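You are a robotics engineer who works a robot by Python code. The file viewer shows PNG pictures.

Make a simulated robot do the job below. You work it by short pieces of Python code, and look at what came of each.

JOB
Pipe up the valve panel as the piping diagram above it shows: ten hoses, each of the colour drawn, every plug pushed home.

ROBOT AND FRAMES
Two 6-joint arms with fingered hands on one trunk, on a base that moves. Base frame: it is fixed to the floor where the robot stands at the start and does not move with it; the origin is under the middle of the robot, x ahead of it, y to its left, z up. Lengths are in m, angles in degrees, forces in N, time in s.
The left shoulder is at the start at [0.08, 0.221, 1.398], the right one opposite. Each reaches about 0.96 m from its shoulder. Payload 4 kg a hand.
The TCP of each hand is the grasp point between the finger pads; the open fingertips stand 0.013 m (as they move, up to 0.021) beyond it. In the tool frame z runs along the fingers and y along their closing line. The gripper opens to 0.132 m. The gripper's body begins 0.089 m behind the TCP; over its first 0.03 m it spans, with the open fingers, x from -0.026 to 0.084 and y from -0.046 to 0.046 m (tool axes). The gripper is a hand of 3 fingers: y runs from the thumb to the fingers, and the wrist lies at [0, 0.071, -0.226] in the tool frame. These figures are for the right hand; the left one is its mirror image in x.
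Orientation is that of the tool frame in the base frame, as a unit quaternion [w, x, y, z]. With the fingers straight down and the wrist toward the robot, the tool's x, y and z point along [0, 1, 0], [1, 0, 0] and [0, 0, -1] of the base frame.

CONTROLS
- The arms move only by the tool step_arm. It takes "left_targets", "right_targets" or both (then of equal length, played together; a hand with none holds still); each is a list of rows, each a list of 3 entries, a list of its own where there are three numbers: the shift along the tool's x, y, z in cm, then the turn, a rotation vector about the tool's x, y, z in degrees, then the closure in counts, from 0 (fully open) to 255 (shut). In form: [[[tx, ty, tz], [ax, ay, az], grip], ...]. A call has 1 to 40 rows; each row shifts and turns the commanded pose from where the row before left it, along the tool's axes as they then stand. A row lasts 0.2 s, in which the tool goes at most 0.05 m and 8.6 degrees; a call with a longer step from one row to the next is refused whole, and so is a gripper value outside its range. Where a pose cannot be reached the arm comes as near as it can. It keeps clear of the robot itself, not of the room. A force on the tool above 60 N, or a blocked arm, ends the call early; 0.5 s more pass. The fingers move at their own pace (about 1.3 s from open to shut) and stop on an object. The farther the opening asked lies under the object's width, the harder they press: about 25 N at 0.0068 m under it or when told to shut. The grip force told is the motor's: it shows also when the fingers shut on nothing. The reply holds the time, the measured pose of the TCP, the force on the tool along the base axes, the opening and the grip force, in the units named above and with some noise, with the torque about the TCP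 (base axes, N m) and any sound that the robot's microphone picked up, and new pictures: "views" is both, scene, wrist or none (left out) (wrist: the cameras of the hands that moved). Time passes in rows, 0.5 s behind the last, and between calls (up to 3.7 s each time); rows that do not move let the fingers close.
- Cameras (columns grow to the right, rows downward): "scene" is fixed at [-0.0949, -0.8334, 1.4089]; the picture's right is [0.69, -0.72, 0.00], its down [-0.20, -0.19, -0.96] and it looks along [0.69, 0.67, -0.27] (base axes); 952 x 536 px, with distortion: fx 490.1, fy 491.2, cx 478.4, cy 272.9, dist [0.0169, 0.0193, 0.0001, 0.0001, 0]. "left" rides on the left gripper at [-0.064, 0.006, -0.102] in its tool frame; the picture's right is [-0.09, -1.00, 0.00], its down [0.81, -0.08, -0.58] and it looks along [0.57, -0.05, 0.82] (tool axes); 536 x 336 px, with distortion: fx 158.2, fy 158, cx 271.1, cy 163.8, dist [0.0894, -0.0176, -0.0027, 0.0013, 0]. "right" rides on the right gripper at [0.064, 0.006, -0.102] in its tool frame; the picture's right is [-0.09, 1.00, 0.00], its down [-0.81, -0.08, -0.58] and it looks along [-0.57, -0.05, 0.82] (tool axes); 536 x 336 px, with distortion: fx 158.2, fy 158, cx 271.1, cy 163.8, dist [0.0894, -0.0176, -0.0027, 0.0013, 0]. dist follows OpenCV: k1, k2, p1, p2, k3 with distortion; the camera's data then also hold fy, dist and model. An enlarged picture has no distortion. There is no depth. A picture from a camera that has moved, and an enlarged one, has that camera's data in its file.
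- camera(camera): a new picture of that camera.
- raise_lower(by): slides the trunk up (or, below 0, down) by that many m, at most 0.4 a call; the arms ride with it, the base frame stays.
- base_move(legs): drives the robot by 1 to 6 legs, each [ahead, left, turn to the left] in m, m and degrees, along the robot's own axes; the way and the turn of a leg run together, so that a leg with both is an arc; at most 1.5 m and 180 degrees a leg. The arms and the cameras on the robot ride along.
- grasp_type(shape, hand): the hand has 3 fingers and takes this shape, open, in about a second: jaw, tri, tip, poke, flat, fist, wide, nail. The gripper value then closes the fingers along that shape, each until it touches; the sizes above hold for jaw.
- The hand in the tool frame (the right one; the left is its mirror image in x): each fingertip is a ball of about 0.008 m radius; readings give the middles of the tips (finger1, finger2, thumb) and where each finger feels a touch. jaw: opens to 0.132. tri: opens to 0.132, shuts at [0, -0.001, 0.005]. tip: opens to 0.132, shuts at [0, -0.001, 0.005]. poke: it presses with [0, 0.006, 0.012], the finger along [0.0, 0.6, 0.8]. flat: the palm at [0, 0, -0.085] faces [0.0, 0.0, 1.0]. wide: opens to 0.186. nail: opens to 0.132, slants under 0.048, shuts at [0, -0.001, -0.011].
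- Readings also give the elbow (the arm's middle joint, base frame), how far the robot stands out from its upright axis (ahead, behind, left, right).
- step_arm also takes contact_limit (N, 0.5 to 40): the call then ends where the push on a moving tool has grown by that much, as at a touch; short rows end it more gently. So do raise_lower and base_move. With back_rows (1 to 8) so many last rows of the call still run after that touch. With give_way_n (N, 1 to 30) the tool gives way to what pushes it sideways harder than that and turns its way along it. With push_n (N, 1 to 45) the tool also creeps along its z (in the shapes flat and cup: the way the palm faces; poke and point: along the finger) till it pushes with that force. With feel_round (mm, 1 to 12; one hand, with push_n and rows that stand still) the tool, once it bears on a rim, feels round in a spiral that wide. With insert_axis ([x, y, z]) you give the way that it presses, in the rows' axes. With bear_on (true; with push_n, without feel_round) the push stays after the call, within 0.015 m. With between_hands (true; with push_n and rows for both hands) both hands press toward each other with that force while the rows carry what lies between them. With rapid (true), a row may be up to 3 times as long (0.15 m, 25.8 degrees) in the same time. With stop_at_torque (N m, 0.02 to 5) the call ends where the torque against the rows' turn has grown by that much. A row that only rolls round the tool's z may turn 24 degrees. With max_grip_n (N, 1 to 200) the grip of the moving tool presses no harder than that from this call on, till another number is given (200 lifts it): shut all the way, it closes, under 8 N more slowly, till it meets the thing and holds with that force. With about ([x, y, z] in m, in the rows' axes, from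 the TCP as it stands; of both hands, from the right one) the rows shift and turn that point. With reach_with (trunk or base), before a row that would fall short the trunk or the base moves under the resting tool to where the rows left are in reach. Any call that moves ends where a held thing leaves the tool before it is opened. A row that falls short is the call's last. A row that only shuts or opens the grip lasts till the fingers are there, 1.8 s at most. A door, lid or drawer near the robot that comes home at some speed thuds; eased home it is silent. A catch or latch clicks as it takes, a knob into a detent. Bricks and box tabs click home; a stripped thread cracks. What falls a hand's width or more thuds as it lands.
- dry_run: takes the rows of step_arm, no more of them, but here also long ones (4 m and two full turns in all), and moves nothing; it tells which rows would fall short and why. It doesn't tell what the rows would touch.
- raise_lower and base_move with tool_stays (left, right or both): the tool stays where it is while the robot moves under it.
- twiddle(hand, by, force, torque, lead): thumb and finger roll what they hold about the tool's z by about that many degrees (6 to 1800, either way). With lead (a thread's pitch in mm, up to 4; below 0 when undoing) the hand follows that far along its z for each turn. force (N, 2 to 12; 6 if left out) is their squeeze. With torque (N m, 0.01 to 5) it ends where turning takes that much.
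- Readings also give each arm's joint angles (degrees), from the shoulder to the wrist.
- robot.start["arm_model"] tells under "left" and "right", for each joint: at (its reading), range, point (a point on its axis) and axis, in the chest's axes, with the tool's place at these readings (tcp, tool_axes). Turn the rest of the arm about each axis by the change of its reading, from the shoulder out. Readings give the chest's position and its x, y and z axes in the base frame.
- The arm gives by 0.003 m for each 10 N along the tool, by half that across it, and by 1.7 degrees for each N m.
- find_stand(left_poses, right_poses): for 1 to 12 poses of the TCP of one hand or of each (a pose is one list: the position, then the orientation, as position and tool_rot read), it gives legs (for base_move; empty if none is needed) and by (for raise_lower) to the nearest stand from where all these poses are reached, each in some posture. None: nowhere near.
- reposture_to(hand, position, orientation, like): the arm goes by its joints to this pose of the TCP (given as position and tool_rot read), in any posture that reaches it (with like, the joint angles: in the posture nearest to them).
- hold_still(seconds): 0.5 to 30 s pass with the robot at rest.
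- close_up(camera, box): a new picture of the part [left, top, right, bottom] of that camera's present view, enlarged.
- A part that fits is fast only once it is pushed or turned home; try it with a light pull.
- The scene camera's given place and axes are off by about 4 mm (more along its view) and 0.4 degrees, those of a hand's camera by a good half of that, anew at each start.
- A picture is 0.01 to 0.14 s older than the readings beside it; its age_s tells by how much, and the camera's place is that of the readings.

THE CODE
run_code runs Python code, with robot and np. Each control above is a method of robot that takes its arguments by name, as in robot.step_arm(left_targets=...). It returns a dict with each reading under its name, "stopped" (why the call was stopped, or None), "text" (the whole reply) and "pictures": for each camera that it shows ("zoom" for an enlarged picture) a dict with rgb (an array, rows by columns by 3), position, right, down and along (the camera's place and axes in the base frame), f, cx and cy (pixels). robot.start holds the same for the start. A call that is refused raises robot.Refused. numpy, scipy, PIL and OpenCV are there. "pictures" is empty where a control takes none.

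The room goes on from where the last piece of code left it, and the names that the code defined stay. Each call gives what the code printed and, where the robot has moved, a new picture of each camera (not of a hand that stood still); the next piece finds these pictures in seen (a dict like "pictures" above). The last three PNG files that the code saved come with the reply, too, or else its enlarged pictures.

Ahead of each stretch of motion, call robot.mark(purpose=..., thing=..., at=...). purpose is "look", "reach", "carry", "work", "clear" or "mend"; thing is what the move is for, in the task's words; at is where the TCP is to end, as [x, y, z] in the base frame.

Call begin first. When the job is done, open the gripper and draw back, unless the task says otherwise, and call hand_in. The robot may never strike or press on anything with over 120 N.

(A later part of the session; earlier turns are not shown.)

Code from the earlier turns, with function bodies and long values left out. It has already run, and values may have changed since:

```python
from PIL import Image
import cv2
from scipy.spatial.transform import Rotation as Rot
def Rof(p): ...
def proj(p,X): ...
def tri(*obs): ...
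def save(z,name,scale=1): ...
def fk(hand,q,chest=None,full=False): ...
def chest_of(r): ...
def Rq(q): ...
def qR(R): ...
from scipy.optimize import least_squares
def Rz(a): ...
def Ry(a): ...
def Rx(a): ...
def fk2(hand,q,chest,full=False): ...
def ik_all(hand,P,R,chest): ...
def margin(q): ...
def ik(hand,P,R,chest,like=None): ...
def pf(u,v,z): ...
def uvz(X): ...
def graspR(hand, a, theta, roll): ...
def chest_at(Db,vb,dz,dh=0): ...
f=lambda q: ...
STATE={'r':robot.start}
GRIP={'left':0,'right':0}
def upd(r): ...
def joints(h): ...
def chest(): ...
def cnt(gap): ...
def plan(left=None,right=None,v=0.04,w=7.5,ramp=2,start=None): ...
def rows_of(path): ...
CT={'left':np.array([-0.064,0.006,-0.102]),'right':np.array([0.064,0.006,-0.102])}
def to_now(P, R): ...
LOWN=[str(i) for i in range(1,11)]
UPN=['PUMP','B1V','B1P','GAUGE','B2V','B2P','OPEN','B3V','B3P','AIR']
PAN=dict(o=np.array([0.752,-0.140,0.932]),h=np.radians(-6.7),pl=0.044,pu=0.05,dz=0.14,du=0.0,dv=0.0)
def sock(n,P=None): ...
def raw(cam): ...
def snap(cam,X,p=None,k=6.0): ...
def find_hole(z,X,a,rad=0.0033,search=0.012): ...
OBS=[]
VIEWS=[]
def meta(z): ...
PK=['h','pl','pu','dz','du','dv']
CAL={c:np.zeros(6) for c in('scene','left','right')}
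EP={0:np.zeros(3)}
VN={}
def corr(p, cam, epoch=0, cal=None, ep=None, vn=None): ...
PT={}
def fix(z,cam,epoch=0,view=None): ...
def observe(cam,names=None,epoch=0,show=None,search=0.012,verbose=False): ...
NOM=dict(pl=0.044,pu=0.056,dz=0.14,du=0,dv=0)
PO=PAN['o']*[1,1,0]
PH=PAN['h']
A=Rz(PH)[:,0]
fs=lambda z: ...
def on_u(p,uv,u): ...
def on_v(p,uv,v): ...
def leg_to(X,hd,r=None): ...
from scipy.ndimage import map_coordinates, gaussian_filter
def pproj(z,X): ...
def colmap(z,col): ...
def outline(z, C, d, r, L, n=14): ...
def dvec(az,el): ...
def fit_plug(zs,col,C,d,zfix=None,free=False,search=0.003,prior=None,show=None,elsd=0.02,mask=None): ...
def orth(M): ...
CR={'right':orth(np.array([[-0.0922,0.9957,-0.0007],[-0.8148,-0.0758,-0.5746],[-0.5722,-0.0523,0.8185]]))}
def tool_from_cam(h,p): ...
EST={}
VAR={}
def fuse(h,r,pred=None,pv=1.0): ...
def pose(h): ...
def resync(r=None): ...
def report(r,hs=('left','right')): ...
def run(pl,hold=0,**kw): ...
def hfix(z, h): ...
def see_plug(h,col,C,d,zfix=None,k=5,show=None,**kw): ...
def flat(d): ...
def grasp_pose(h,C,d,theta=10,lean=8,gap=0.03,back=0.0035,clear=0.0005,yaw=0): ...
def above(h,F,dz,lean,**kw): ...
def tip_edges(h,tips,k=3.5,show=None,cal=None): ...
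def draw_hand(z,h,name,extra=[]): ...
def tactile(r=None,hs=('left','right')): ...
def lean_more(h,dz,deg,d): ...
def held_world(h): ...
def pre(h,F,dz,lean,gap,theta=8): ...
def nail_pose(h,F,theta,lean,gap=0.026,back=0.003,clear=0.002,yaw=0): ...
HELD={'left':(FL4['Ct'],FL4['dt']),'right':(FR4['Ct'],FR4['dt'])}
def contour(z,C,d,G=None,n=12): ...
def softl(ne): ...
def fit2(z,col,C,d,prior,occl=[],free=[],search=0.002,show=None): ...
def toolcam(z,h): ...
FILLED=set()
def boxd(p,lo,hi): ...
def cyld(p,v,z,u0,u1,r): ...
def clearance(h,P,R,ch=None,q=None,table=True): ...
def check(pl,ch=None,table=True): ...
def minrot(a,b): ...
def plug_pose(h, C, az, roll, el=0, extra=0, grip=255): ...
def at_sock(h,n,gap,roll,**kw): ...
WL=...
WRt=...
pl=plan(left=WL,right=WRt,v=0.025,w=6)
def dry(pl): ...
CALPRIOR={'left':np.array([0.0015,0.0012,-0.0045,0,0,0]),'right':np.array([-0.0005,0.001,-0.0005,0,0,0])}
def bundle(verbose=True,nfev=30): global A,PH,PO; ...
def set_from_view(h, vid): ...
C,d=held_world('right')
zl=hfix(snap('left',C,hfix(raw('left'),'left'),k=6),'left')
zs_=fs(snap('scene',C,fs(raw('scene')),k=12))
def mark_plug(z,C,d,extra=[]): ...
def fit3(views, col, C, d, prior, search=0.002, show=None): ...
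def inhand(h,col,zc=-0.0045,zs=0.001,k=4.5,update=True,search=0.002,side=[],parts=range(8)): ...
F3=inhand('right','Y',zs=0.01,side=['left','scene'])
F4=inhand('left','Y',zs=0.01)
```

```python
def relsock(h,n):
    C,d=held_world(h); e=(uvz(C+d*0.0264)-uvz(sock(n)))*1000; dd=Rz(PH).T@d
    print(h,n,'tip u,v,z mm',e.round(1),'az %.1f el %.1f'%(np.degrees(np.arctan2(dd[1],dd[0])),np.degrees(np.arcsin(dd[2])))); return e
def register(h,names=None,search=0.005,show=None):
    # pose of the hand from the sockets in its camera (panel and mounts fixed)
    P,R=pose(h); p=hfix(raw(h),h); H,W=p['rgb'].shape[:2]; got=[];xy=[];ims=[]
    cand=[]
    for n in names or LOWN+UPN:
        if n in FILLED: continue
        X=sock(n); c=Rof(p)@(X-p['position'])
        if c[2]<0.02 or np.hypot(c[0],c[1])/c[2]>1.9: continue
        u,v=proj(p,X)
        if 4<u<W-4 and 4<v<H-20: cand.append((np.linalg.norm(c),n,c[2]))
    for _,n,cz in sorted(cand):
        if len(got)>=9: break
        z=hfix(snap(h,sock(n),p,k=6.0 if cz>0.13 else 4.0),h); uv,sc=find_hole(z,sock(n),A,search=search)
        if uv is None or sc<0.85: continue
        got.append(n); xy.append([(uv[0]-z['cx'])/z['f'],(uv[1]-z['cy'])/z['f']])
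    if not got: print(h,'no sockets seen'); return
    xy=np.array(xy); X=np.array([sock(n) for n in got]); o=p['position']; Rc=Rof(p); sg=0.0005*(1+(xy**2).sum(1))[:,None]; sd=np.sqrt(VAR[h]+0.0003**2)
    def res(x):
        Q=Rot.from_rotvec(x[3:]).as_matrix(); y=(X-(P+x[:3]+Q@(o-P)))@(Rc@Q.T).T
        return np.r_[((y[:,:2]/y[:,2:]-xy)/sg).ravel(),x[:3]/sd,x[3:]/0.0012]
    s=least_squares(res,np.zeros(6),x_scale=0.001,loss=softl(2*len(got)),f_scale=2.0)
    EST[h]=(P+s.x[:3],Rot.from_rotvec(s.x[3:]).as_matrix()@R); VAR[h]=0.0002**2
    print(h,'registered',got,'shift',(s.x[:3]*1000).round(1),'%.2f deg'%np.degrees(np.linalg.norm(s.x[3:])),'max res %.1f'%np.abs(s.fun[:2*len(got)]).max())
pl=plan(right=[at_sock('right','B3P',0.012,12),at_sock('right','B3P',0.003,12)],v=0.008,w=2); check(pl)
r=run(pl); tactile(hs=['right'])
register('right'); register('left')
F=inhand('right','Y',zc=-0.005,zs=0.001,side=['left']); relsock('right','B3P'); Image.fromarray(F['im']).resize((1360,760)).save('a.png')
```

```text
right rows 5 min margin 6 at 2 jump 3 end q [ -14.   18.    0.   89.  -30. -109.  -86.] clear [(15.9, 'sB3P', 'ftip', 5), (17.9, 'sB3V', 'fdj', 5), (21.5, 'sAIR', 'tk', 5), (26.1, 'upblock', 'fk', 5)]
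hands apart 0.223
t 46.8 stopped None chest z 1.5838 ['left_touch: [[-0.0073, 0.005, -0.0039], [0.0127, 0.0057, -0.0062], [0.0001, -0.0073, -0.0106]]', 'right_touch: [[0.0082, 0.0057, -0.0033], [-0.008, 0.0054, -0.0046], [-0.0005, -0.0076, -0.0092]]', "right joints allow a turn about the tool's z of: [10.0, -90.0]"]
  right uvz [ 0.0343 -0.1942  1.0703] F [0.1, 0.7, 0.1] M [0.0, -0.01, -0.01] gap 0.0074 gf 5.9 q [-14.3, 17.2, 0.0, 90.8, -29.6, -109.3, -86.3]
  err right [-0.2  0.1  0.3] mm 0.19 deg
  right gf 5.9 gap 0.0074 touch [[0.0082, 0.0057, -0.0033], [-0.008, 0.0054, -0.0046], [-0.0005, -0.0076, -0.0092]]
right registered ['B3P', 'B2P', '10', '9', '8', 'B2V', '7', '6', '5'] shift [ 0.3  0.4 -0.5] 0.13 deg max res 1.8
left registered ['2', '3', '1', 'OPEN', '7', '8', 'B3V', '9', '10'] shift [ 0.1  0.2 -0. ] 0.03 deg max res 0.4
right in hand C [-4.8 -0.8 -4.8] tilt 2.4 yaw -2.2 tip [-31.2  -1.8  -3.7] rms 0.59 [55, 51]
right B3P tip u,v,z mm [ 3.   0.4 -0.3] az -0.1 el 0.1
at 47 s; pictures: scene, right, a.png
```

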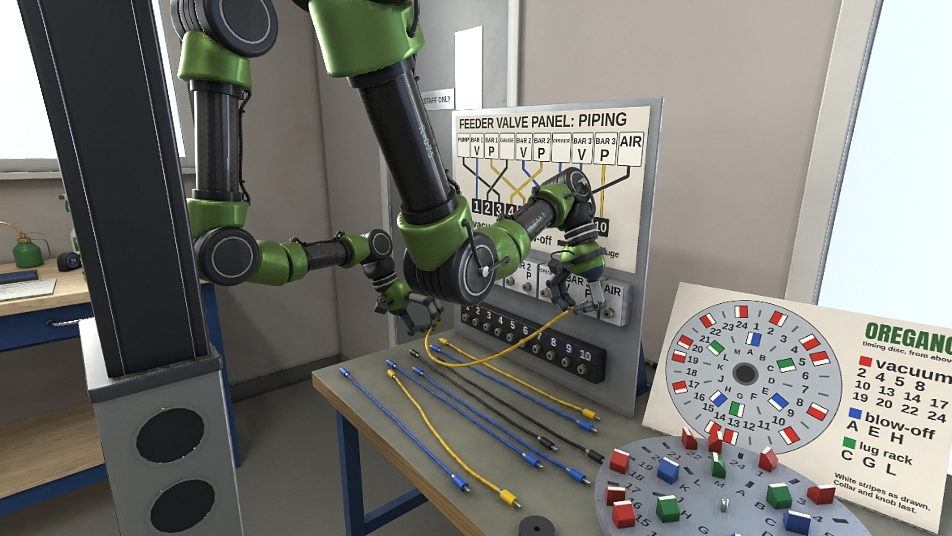

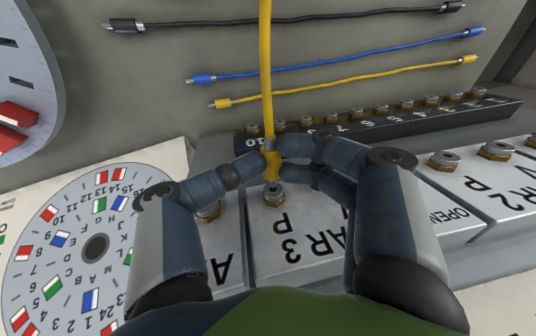

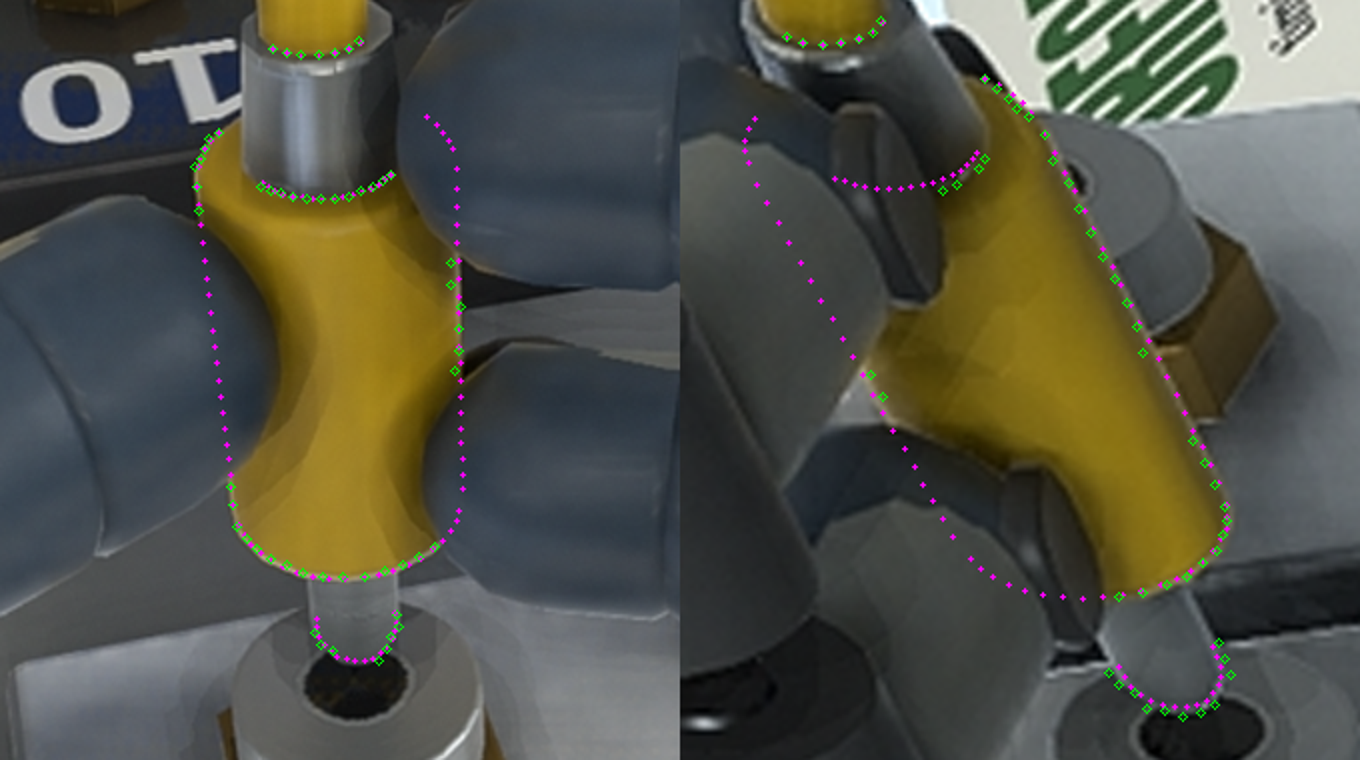

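```python
robot.mark(purpose='work',thing='yellow hose plug, BAR 3 P',at=at_sock('right','B3P',-0.0134,12)[0].tolist())
pl=plan(right=[at_sock('right','B3P',0.001,12),at_sock('right','B3P',-0.013,12)],v=0.0015,w=1,ramp=0); check(pl)
r=run(pl,contact_limit=5); tactile(hs=['right'])
register('right')
F=inhand('right','Y',zc=-0.005,zs=0.001,side=['left'],parts=range(7)); relsock('right','B3P'); Image.fromarray(F['im']).resize((1360,760)).save('a.png')
```

```text
right rows 11 min margin 6 at 0 jump 1 end q [ -14.   20.    0.   86.  -29. -108.  -86.] clear [(1.9, 'sB3P', 'ftip', 11), (6.2, 'sAIR', 'tk', 11), (6.8, 'sB3V', 'fdj', 11), (10.3, 'upblock', 'fk', 11)]
hands apart 0.235
t 49.5 stopped None chest z 1.5837 ['left_touch: [[-0.0066, 0.0046, -0.004], [0.0131, 0.0059, -0.0057], [-0.0002, -0.0068, -0.0097]]', 'right_touch: [-, [-0.0085, 0.0051, -0.0039], [-0.0023, -0.007, -0.0043]]', "right joints allow a turn about the tool's z of: [10.0, -90.0]"]
  right uvz [ 0.0182 -0.1943  1.0703] F [-2.7, 0.8, 2.7] M [-0.05, -0.01, 0.03] gap 0.0061 gf 5.1 q [-13.9, 19.8, 0.0, 87.0, -29.7, -108.2, -86.8]
  err right [-0.2 -0.   0.2] mm 0.73 deg
  right gf 5.1 gap 0.0061 touch [None, [-0.0085, 0.0051, -0.0039], [-0.0023, -0.007, -0.0043]]
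right registered ['B2P', '10', '9', '8', 'B2V', '7', '6', '5', '4'] shift [ 0.3 -0.3  0.3] 0.12 deg max res 1.5
right in hand C [-4.2 -1.1 -4.6] tilt 9.8 yaw -4.3 tip [-30.1  -3.1  -0.1] rms 0.56 [11, 8]
right B3P tip u,v,z mm [-12.3  -0.6  -3.6] az -0.3 el -8.0
at 50 s; pictures: scene, right, a.png
```

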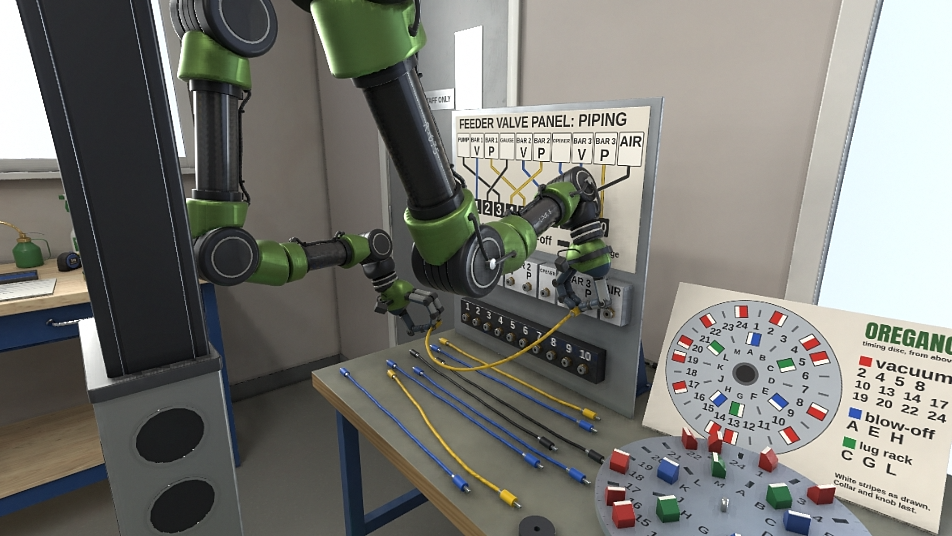

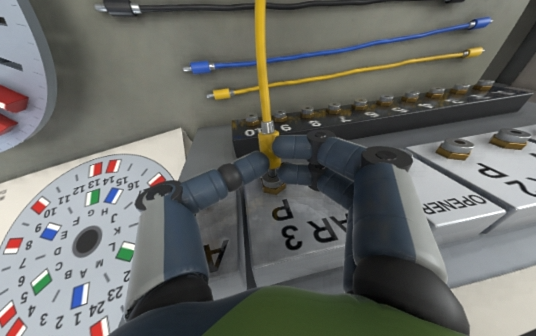

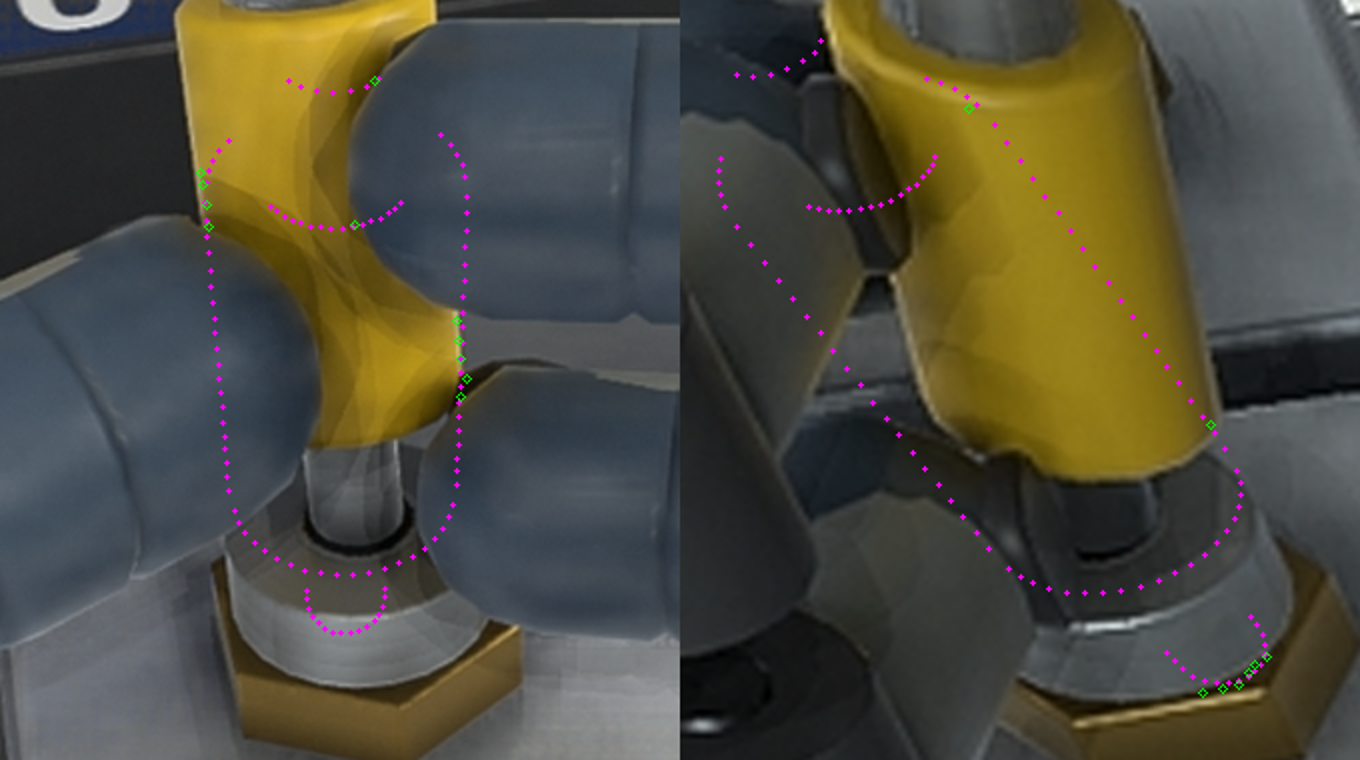

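```python
X=sock('B3P')-A*0.018
z1_=hfix(snap('right',X,hfix(raw('right'),'right'),k=3.5),'right'); z2_=hfix(snap('left',X,hfix(raw('left'),'left'),k=6),'left'); z3_=fs(snap('scene',X,fs(raw('scene')),k=6))
C=sock('B3P')-A*0.021+[0,0,-0.004]; d=dvec(PH,np.radians(11))
F=fit3([(z1_,[],[0,1,2,3,4,5,6],0.7),(z2_,[],[0,1,2,3,4,5,6],1)],'Y',C,d,lambda C_,d_:np.r_[(uvz(C_+d_*0.023)-uvz(sock('B3P')))[1:]/0.001,(d_-d)/0.2],search=0.003)
print('tip',(uvz(F['C']+F['d']*0.0264)-uvz(sock('B3P')))*1000,Rz(PH).T@F['d'],F['n'],F['rms']); P,R=pose('right'); print(R.T@(F['C']-P),R.T@F['d'])
Image.fromarray(mark_plug(z1_,F['C'],F['d'])).save('a.png'); Image.fromarray(mark_plug(z2_,F['C'],F['d'])).save('b.png'); save(fs(snap('scene',X,fs(raw('scene')),k=10)),'c.png'); print(STATE['r']['text'])
```

```text
tip [-4.6294  0.6075  0.5133] [0.9799 0.0287 0.1974] [48, 70] 0.6127562832260358
[ 0.0034 -0.0014 -0.0001] [-0.9878  0.0253 -0.1537]
clock: 49.5
left_position: [0.5818, -0.0378, 0.9868]
left_tool_rot: [0.474, 0.863, 0.114, 0.135]
left_contact_force: [0.2, 0.0, -0.1]
left_moment: [0.02, -0.01, 0.01]
left_finger_gap: 0.0085
left_grasp_force: 6.2
left_shape: nail
left_fingertips: [[-0.0115, 0.0107, -0.011], [0.0118, 0.0108, -0.0109], [0.0009, -0.013, -0.013]]
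left_touch: [[-0.0066, 0.0046, -0.004], [0.0131, 0.0059, -0.0057], [-0.0002, -0.0068, -0.0097]]
left_joint angles: [14.6, -16.1, 0.0, 104.1, 17.5, -77.8, -82.6]
left_elbow: [0.1704, 0.0523, 1.2154]
right_position: [0.6986, -0.3324, 1.0702]
right_tool_rot: [0.024, 0.032, 0.994, 0.1]
right_contact_force: [-2.7, 0.8, 2.7]
right_moment: [-0.05, -0.01, 0.03]
right_finger_gap: 0.0061
right_grasp_force: 5.1
right_shape: nail
right_fingertips: [[0.0121, 0.008, -0.0123], [-0.0117, 0.0099, -0.011], [-0.0005, -0.0112, -0.0132]]
right_touch: [-, [-0.0085, 0.0051, -0.0039], [-0.0023, -0.007, -0.0043]]
right_joint angles: [-13.9, 19.8, 0.0, 87.0, -29.7, -108.2, -86.8]
right_elbow: [0.3535, -0.3568, 1.2443]
right joints allow a turn about the tool's z of: [10.0, -90.0]
trunk travel left (down, up): [-0.836, 0.004]
robot x, y, heading: [0.1401, -0.1482, -6.2]
stands out: [0.614, 0.29, 0.347, 0.307]
chest position: [0.1381, -0.1478, 1.5837]
chest axes: [[0.9942, -0.1077, -0.0013], [0.1077, 0.9942, -0.0004], [0.0013, 0.0002, 1.0]]
at 50 s; pictures: a.png, b.png, c.png
```

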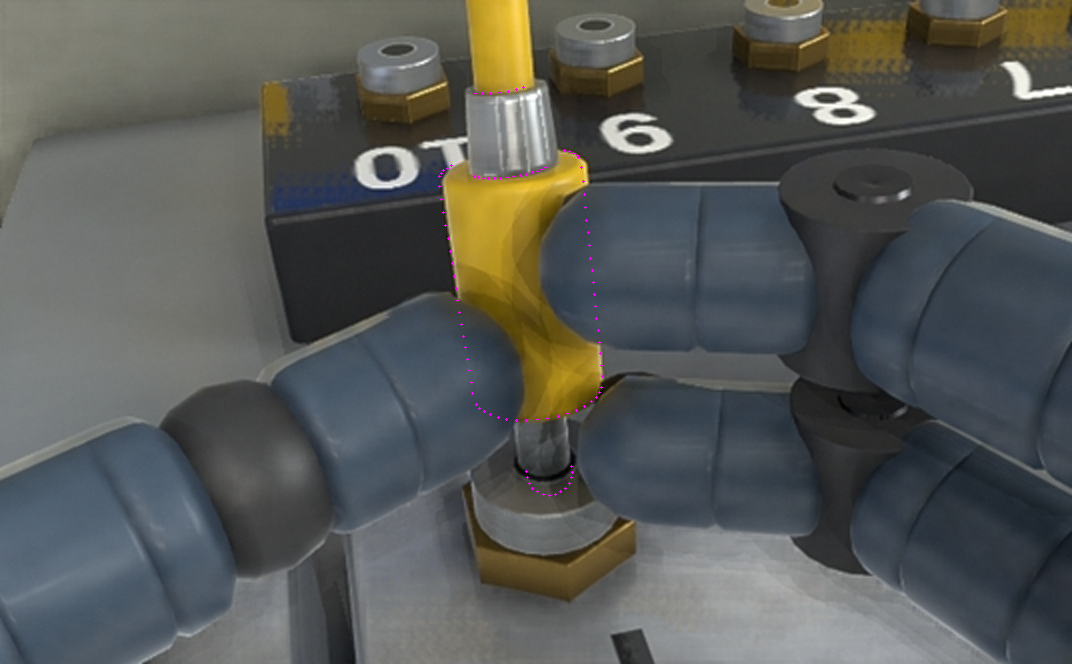

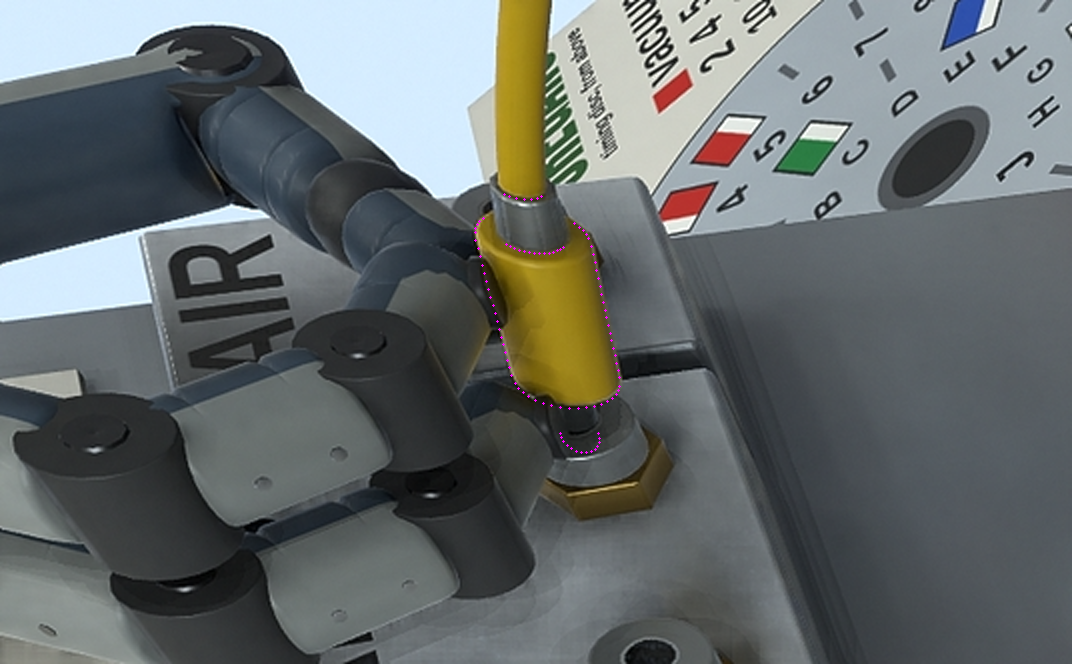

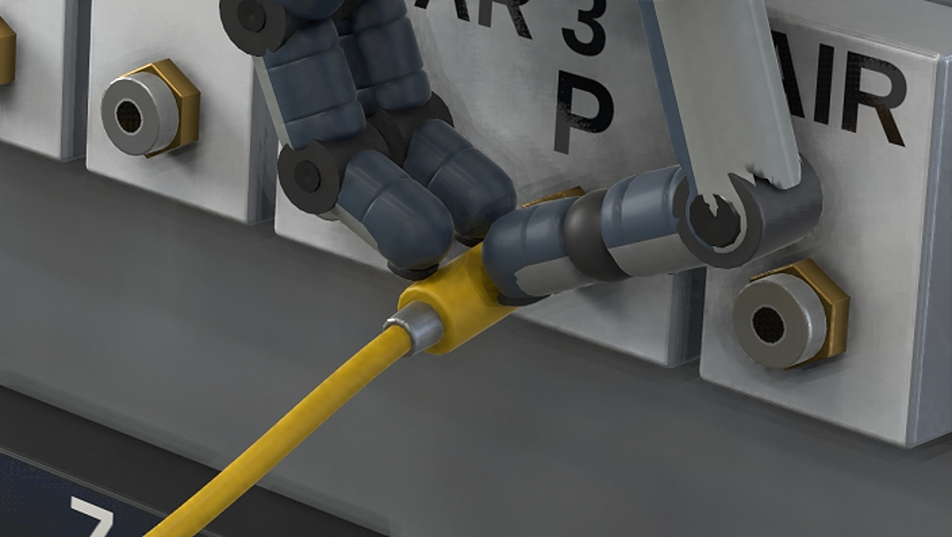

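```python
Cp,dp=F['C'],F['d']; azp=np.degrees(np.arctan2(dp[1],dp[0])-PH); elp=np.degrees(np.arcsin(dp[2]))
HELD['right']=(np.array([-0.0075,-0.0008,-0.009]),np.array([-1.,0,0]))
g=cnt(0.022); tgt=plug_pose('right',Cp,azp,12,el=elp,grip=g); GRIP['right']=g
pl=plan(right=[tgt],v=0.006,w=4,ramp=1); check(pl); print(joints('right'))
pl['right']=[pl['right'][0]]+pl['right']
robot.mark(purpose='mend',thing='yellow hose plug, BAR 3 P',at=tgt[0].tolist())
r=run(pl); tactile(hs=['right'])
register('right')
F=inhand('right','Y',zc=-0.009,zs=0.005,side=['left'],parts=range(7),search=0.003); relsock('right','B3P'); Image.fromarray(F['im']).resize((1360,760)).save('a.png')
```

```text
right rows 4 min margin 7 at 0 jump 3 end q [ -15.   14.    0.   94.  -30. -101.  -82.] clear [(1.8, 'sB3P', 'ftip', 0), (6.0, 'sAIR', 'tk', 0), (7.0, 'sB3V', 'fdj', 0), (10.3, 'upblock', 'fk', 0)]
hands apart 0.232
[ -13.9   19.8    0.    87.   -29.7 -108.2  -86.8]
t 51.9 stopped None chest z 1.5836 ['left_touch: [[-0.0064, 0.0052, -0.0042], [0.0122, 0.0064, -0.005], [0.0001, -0.0066, -0.0097]]', "right joints allow a turn about the tool's z of: [20.0, -90.0]"]
  right uvz [ 0.0271 -0.1934  1.0602] F [0.1, 0.2, -0.2] M [-0.04, 0.0, 0.0] gap 0.0219 gf 0.0 q [-15.0, 12.8, 0.0, 94.6, -30.3, -101.4, -81.6]
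  err right [-0.1  0.2 -0.1] mm 0.14 deg
  right gf 0.0 gap 0.0219 touch None
right registered ['B2P', '10', '9', '8', 'B2V', '7', '6', '5', '4'] shift [ 0.6 -0.1 -0.4] 0.09 deg max res 0.6
right in hand C [-6.7 -0.3 -9.5] tilt 0.7 yaw -2.4 tip [-33.   -1.4  -9.2] rms 0.55 [48, 29]
right B3P tip u,v,z mm [-4.3  0.  -0.1] az -0.6 el 10.1
at 52 s; pictures: scene, right, a.png
```

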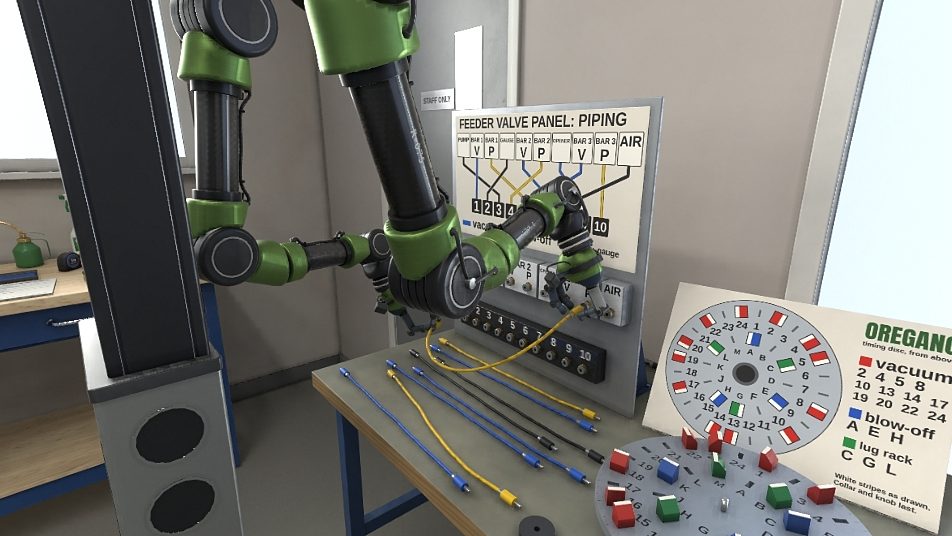

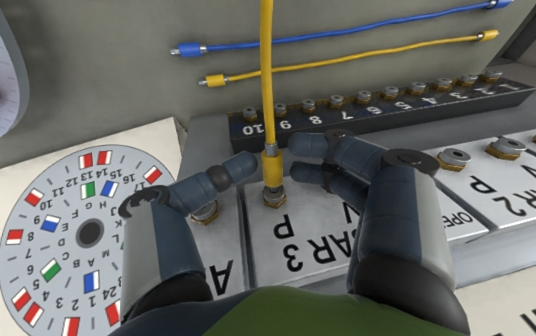

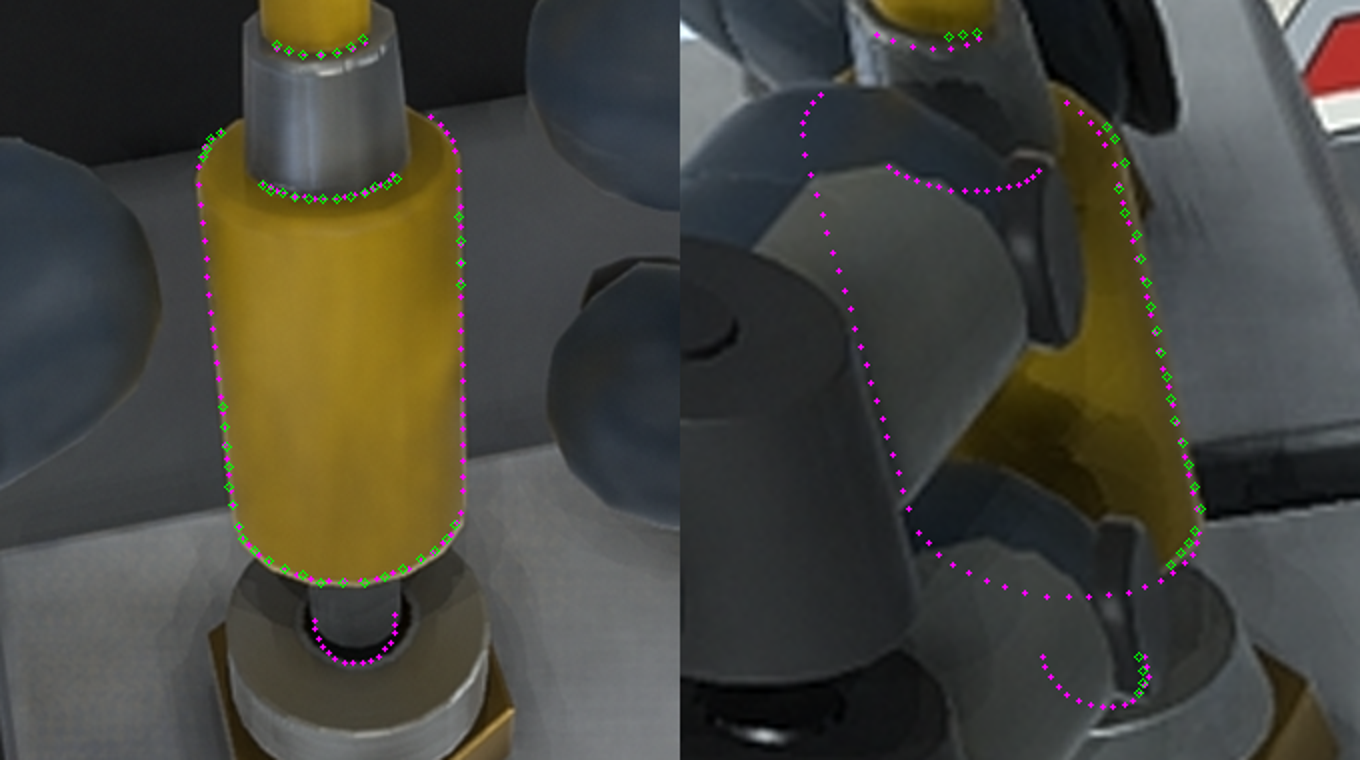

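```python
P,R=pose('right'); P2=P+R@np.array([0.0007,0,0]); HELD['right']=(HELD['right'][0]-[0.0007,0,0],HELD['right'][1])
pl={'right':[(P,R,g),(P2,R,g),(P2,R,255),(P2,R,255)]}
r=run(pl,max_grip_n=16); tactile(hs=['right']); print(r['right_fingertips'])
F=inhand('right','Y',zc=-0.009,zs=0.003,side=['left'],parts=range(7)); relsock('right','B3P'); Image.fromarray(F['im']).resize((1360,760)).save('a.png')
```

```text
t 53.2 stopped None chest z 1.5852 ['left_mean force: [-0.24, -0.08, -0.12]', 'left_touch: [[-0.0073, 0.0048, -0.0044], [0.013, 0.006, -0.0056], [0.0002, -0.0071, -0.0087]]', 'right_mean force: [-0.18, -0.33, 0.22]', 'right_touch: [[0.0125, 0.0058, -0.0094], [-0.0109, 0.0083, -0.0105], [0.0003, -0.0059, -0.0108]]', "right joints allow a turn about the tool's z of: [20.0, -90.0]"]
  right uvz [ 0.0274 -0.1937  1.0597] F [-0.5, -1.8, 0.6] M [-0.01, 0.03, -0.01] gap 0.0098 gf 16.4 q [-15.0, 12.6, 0.0, 94.7, -30.3, -101.5, -81.6]
  err right [-0.3 -0.1  0.1] mm 0.04 deg
  right gf 16.4 gap 0.0098 touch [[0.0125, 0.0058, -0.0094], [-0.0109, 0.0083, -0.0105], [0.0003, -0.0059, -0.0108]]
[[0.012, 0.0119, -0.0118], [-0.0121, 0.0128, -0.0115], [-0.0011, -0.012, -0.0129]]
right in hand C [-8.1  1.2 -9.4] tilt 0.6 yaw -4.4 tip [-34.4  -0.8  -9.2] rms 0.30 [48, 22]
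right B3P tip u,v,z mm [-4.7  0.5  0.2] az -2.6 el 9.8
at 53 s; pictures: scene, right, a.png
```

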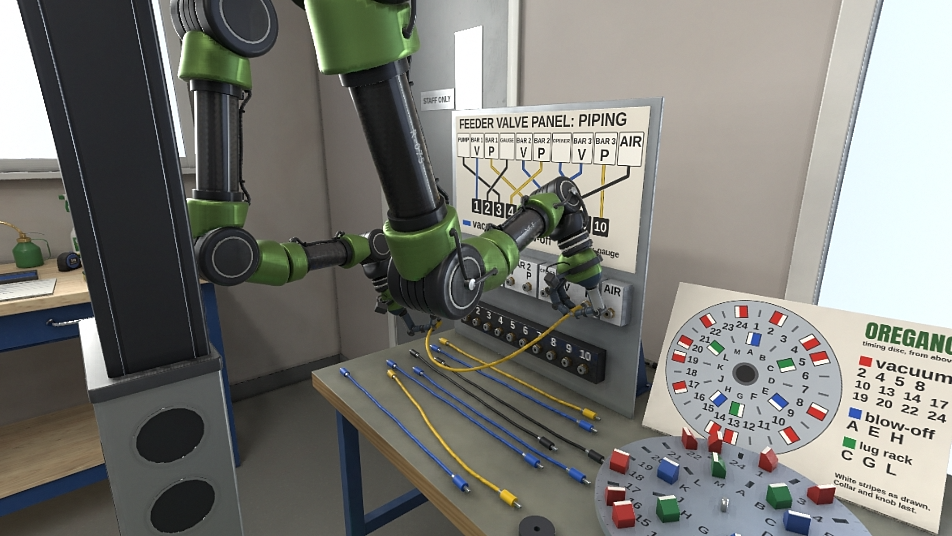

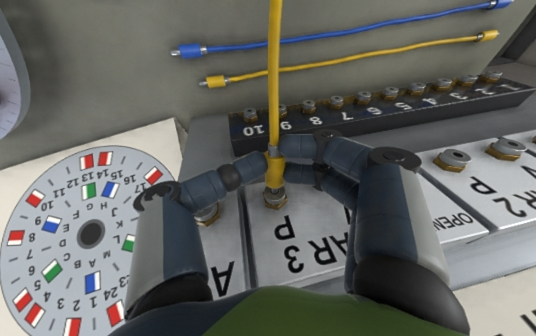

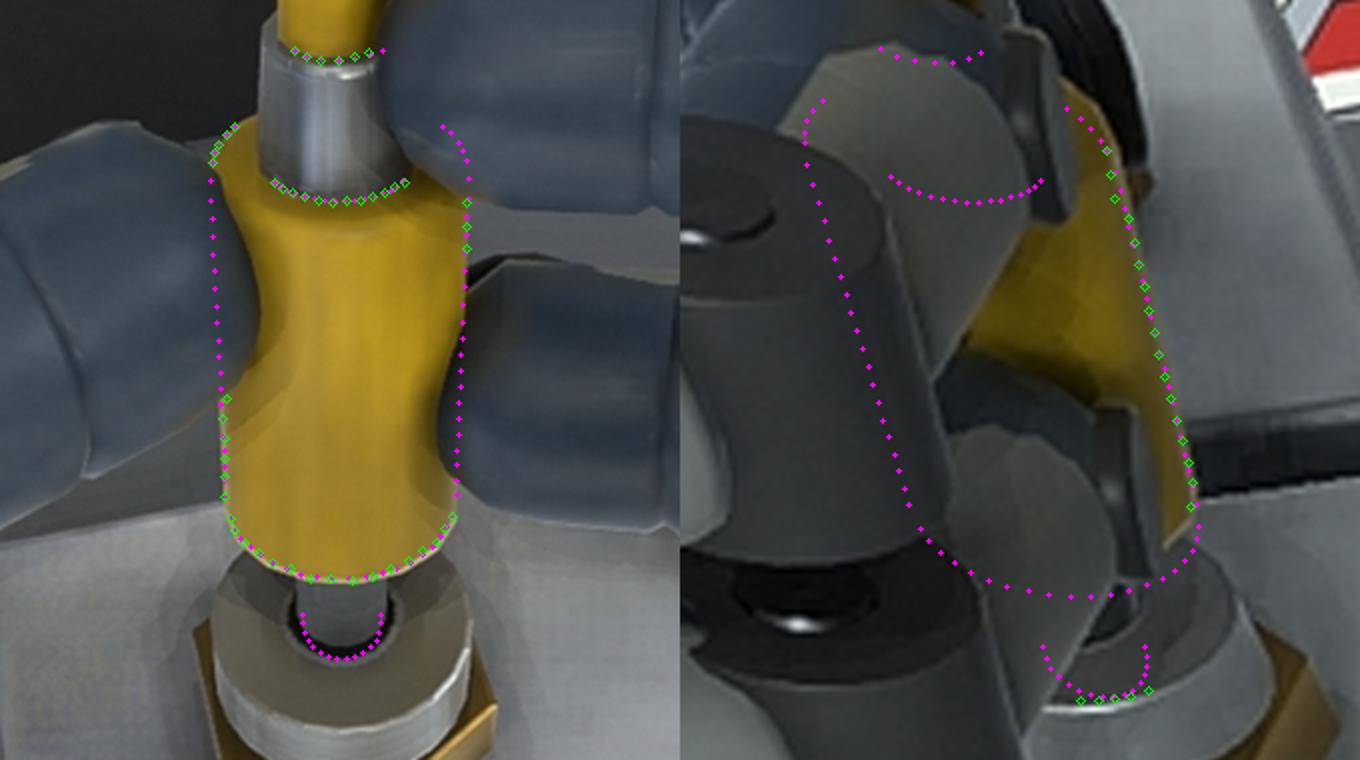

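```python
robot.mark(purpose='work',thing='yellow hose plug, BAR 3 P',at=at_sock('right','B3P',-0.0134,12)[0].tolist())
pl=plan(right=[at_sock('right','B3P',-0.0045,12),at_sock('right','B3P',-0.008,12)],v=0.002,w=3,ramp=0); check(pl)
r=run(pl,contact_limit=12); tactile(hs=['right'])
register('right')
F=inhand('right','Y',zc=-0.009,zs=0.003,side=['left'],parts=range(7)); relsock('right','B3P'); Image.fromarray(F['im']).resize((1360,760)).save('a.png')
```

```text
right rows 6 min margin 8 at 4 jump 2 end q [ -14.   20.    0.   86.  -29. -107.  -89.] clear [(7.9, 'sB3P', 'ftip', 6), (9.8, 'sAIR', 'tk', 6), (11.3, 'sB3V', 'fdj', 6), (19.9, 'upblock', 'fk', 6)]
hands apart 0.232
t 55.3 stopped None chest z 1.583 ['left_touch: [[-0.0065, 0.005, -0.0048], [0.0139, 0.0066, -0.0058], [0.0001, -0.0074, -0.0096]]', 'right_touch: [[0.0071, 0.006, -0.0061], [-0.0092, 0.0068, -0.0064], [-0.0008, -0.0037, -0.0093]]', "right joints allow a turn about the tool's z of: [10.0, -80.0]"]
  right uvz [ 0.0297 -0.1952  1.0653] F [-3.9, 1.3, 0.0] M [0.01, -0.01, 0.03] gap 0.0064 gf 10.1 q [-13.8, 18.8, 0.0, 87.6, -29.3, -107.9, -89.0]
  err right [-3.3  0.9  0.1] mm 0.35 deg
  right gf 10.1 gap 0.0064 touch [[0.0071, 0.006, -0.0061], [-0.0092, 0.0068, -0.0064], [-0.0008, -0.0037, -0.0093]]
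right registered ['B2P', '10', '9', '8', 'B2V', '7', '6', '5', '4'] shift [ 1.5 -0.3 -0.9] 0.09 deg max res 0.4
right in hand C [ -9.7   0.6 -10.1] tilt -0.4 yaw -1.3 tip [-36.1  -0.  -10.3] rms 0.53 [7, 10]
right B3P tip u,v,z mm [-7.7  1.1  0.4] az 2.7 el 1.3
at 55 s; pictures: scene, right, a.png
```

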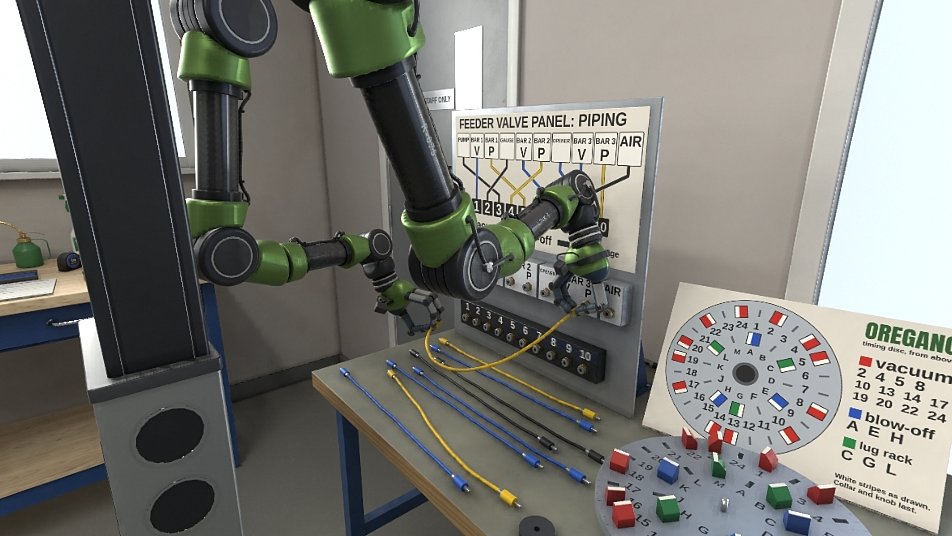

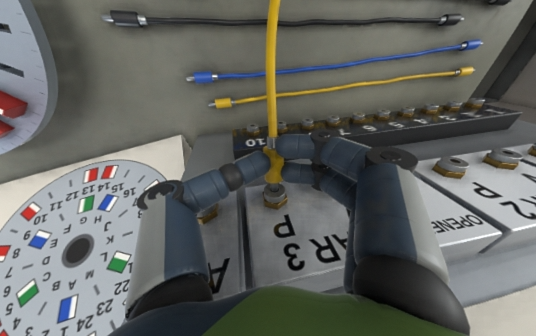

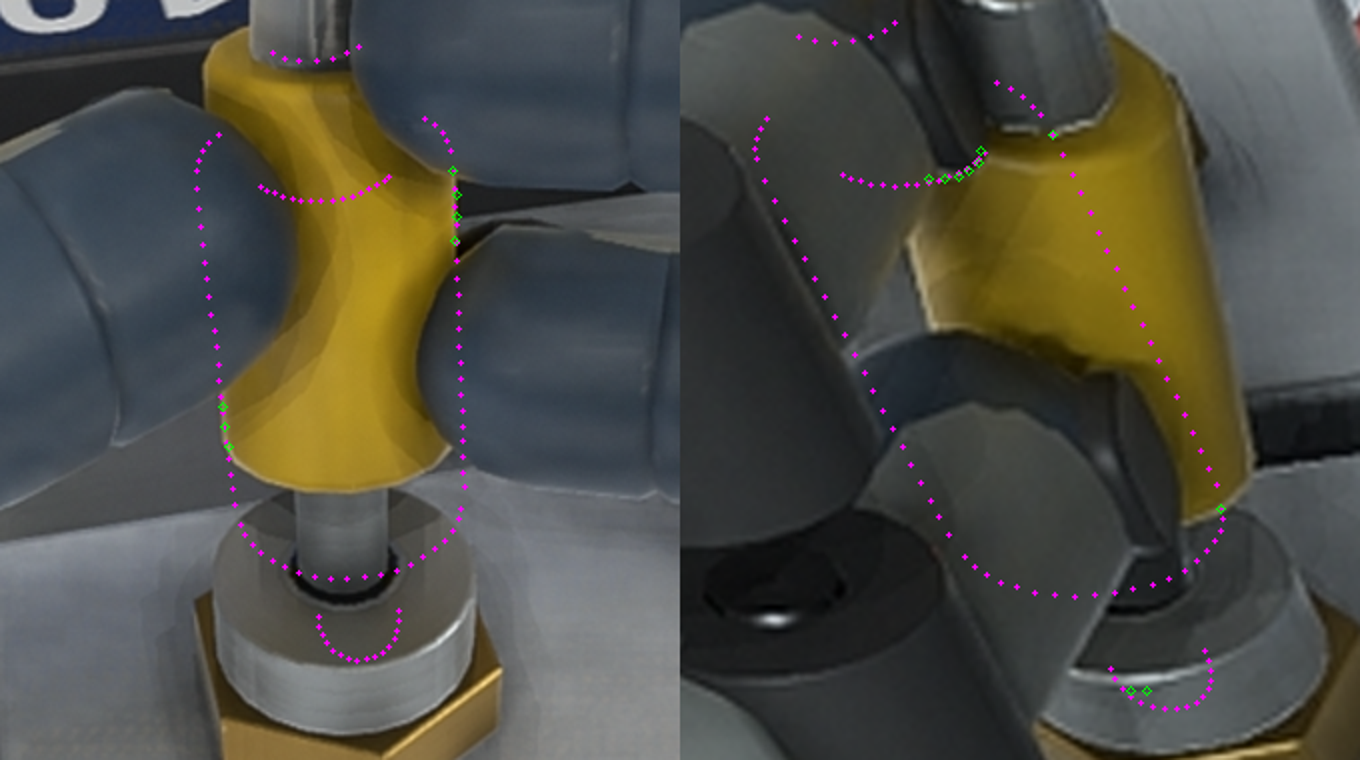

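```python
def socket_plug(n,col,cams,depth=0.0045,el=10,az=0,show=None,search=0.003,k=4):
    X=sock(n); d=dvec(PH+np.radians(az),np.radians(el)); C=X+d*(depth-0.0264); views=[]
    for c in cams:
        fx=(lambda q:fs(q)) if c=='scene' else (lambda q:hfix(q,c)); p=fx(raw(c)); z=fx(snap(c,C,p,k=k if np.linalg.norm(C-p['position'])<0.16 else 6)); oc=[]
        for h in('left','right'):
            P,R=pose(h)
            for T in np.array(STATE['r'][h+'_fingertips']):
                T=P+R@T
                if 0.03<(T-z['position'])@z['along']<(C-z['position'])@z['along']+0.01: oc.append((pproj(z,T)[0],0.009*z['f']/((T-z['position'])@z['along'])))
        views.append((z,oc,range(7),1))
    def prior(C_,d_):
        t=(X-C_)@A/(d_@A); e=uvz(C_+d_*t)-uvz(X); return np.r_[e[1:]/0.0004,(d_-d)/0.2,((C_-C)@A)/0.01]
    F=fit3(views,col,C,d,prior,search=search,show=None); dd=Rz(PH).T@F['d']; F['depth']=(F['C']+F['d']*0.0264-X)@A
    F['az']=np.degrees(np.arctan2(dd[1],dd[0])); F['el']=np.degrees(np.arcsin(dd[2]))
    print(n,'depth %.1f mm az %.1f el %.1f'%(F['depth']*1000,F['az'],F['el']),F['n'],'rms %.2f'%F['rms'])
    if show: im=Image.fromarray(F['im']); im.resize((int(im.width*1.5),int(im.height*1.5))).save(show)
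    return F
F=socket_plug('B3P','Y',['right','left','scene'],show='a.png'); P,R=pose('right'); print(R.T@(F['C']-P),R.T@F['d'],STATE['r']['right_fingertips'])
save(snap('scene',F['C'],fs(raw('scene')),k=12),'b.png'); save(snap('left',F['C'],hfix(raw('left'),'left'),k=7),'c.png',2)
```

```text
B3P depth 3.8 mm az -1.3 el 11.3 [38, 36, 43] rms 0.51
[-0.0062  0.0007 -0.0054] [-0.9799 -0.0544 -0.1919] [[0.0113, 0.0096, -0.0126], [-0.0122, 0.0131, -0.0103], [-0.0004, -0.0111, -0.0134]]
at 55 s; pictures: a.png, b.png, c.png
```

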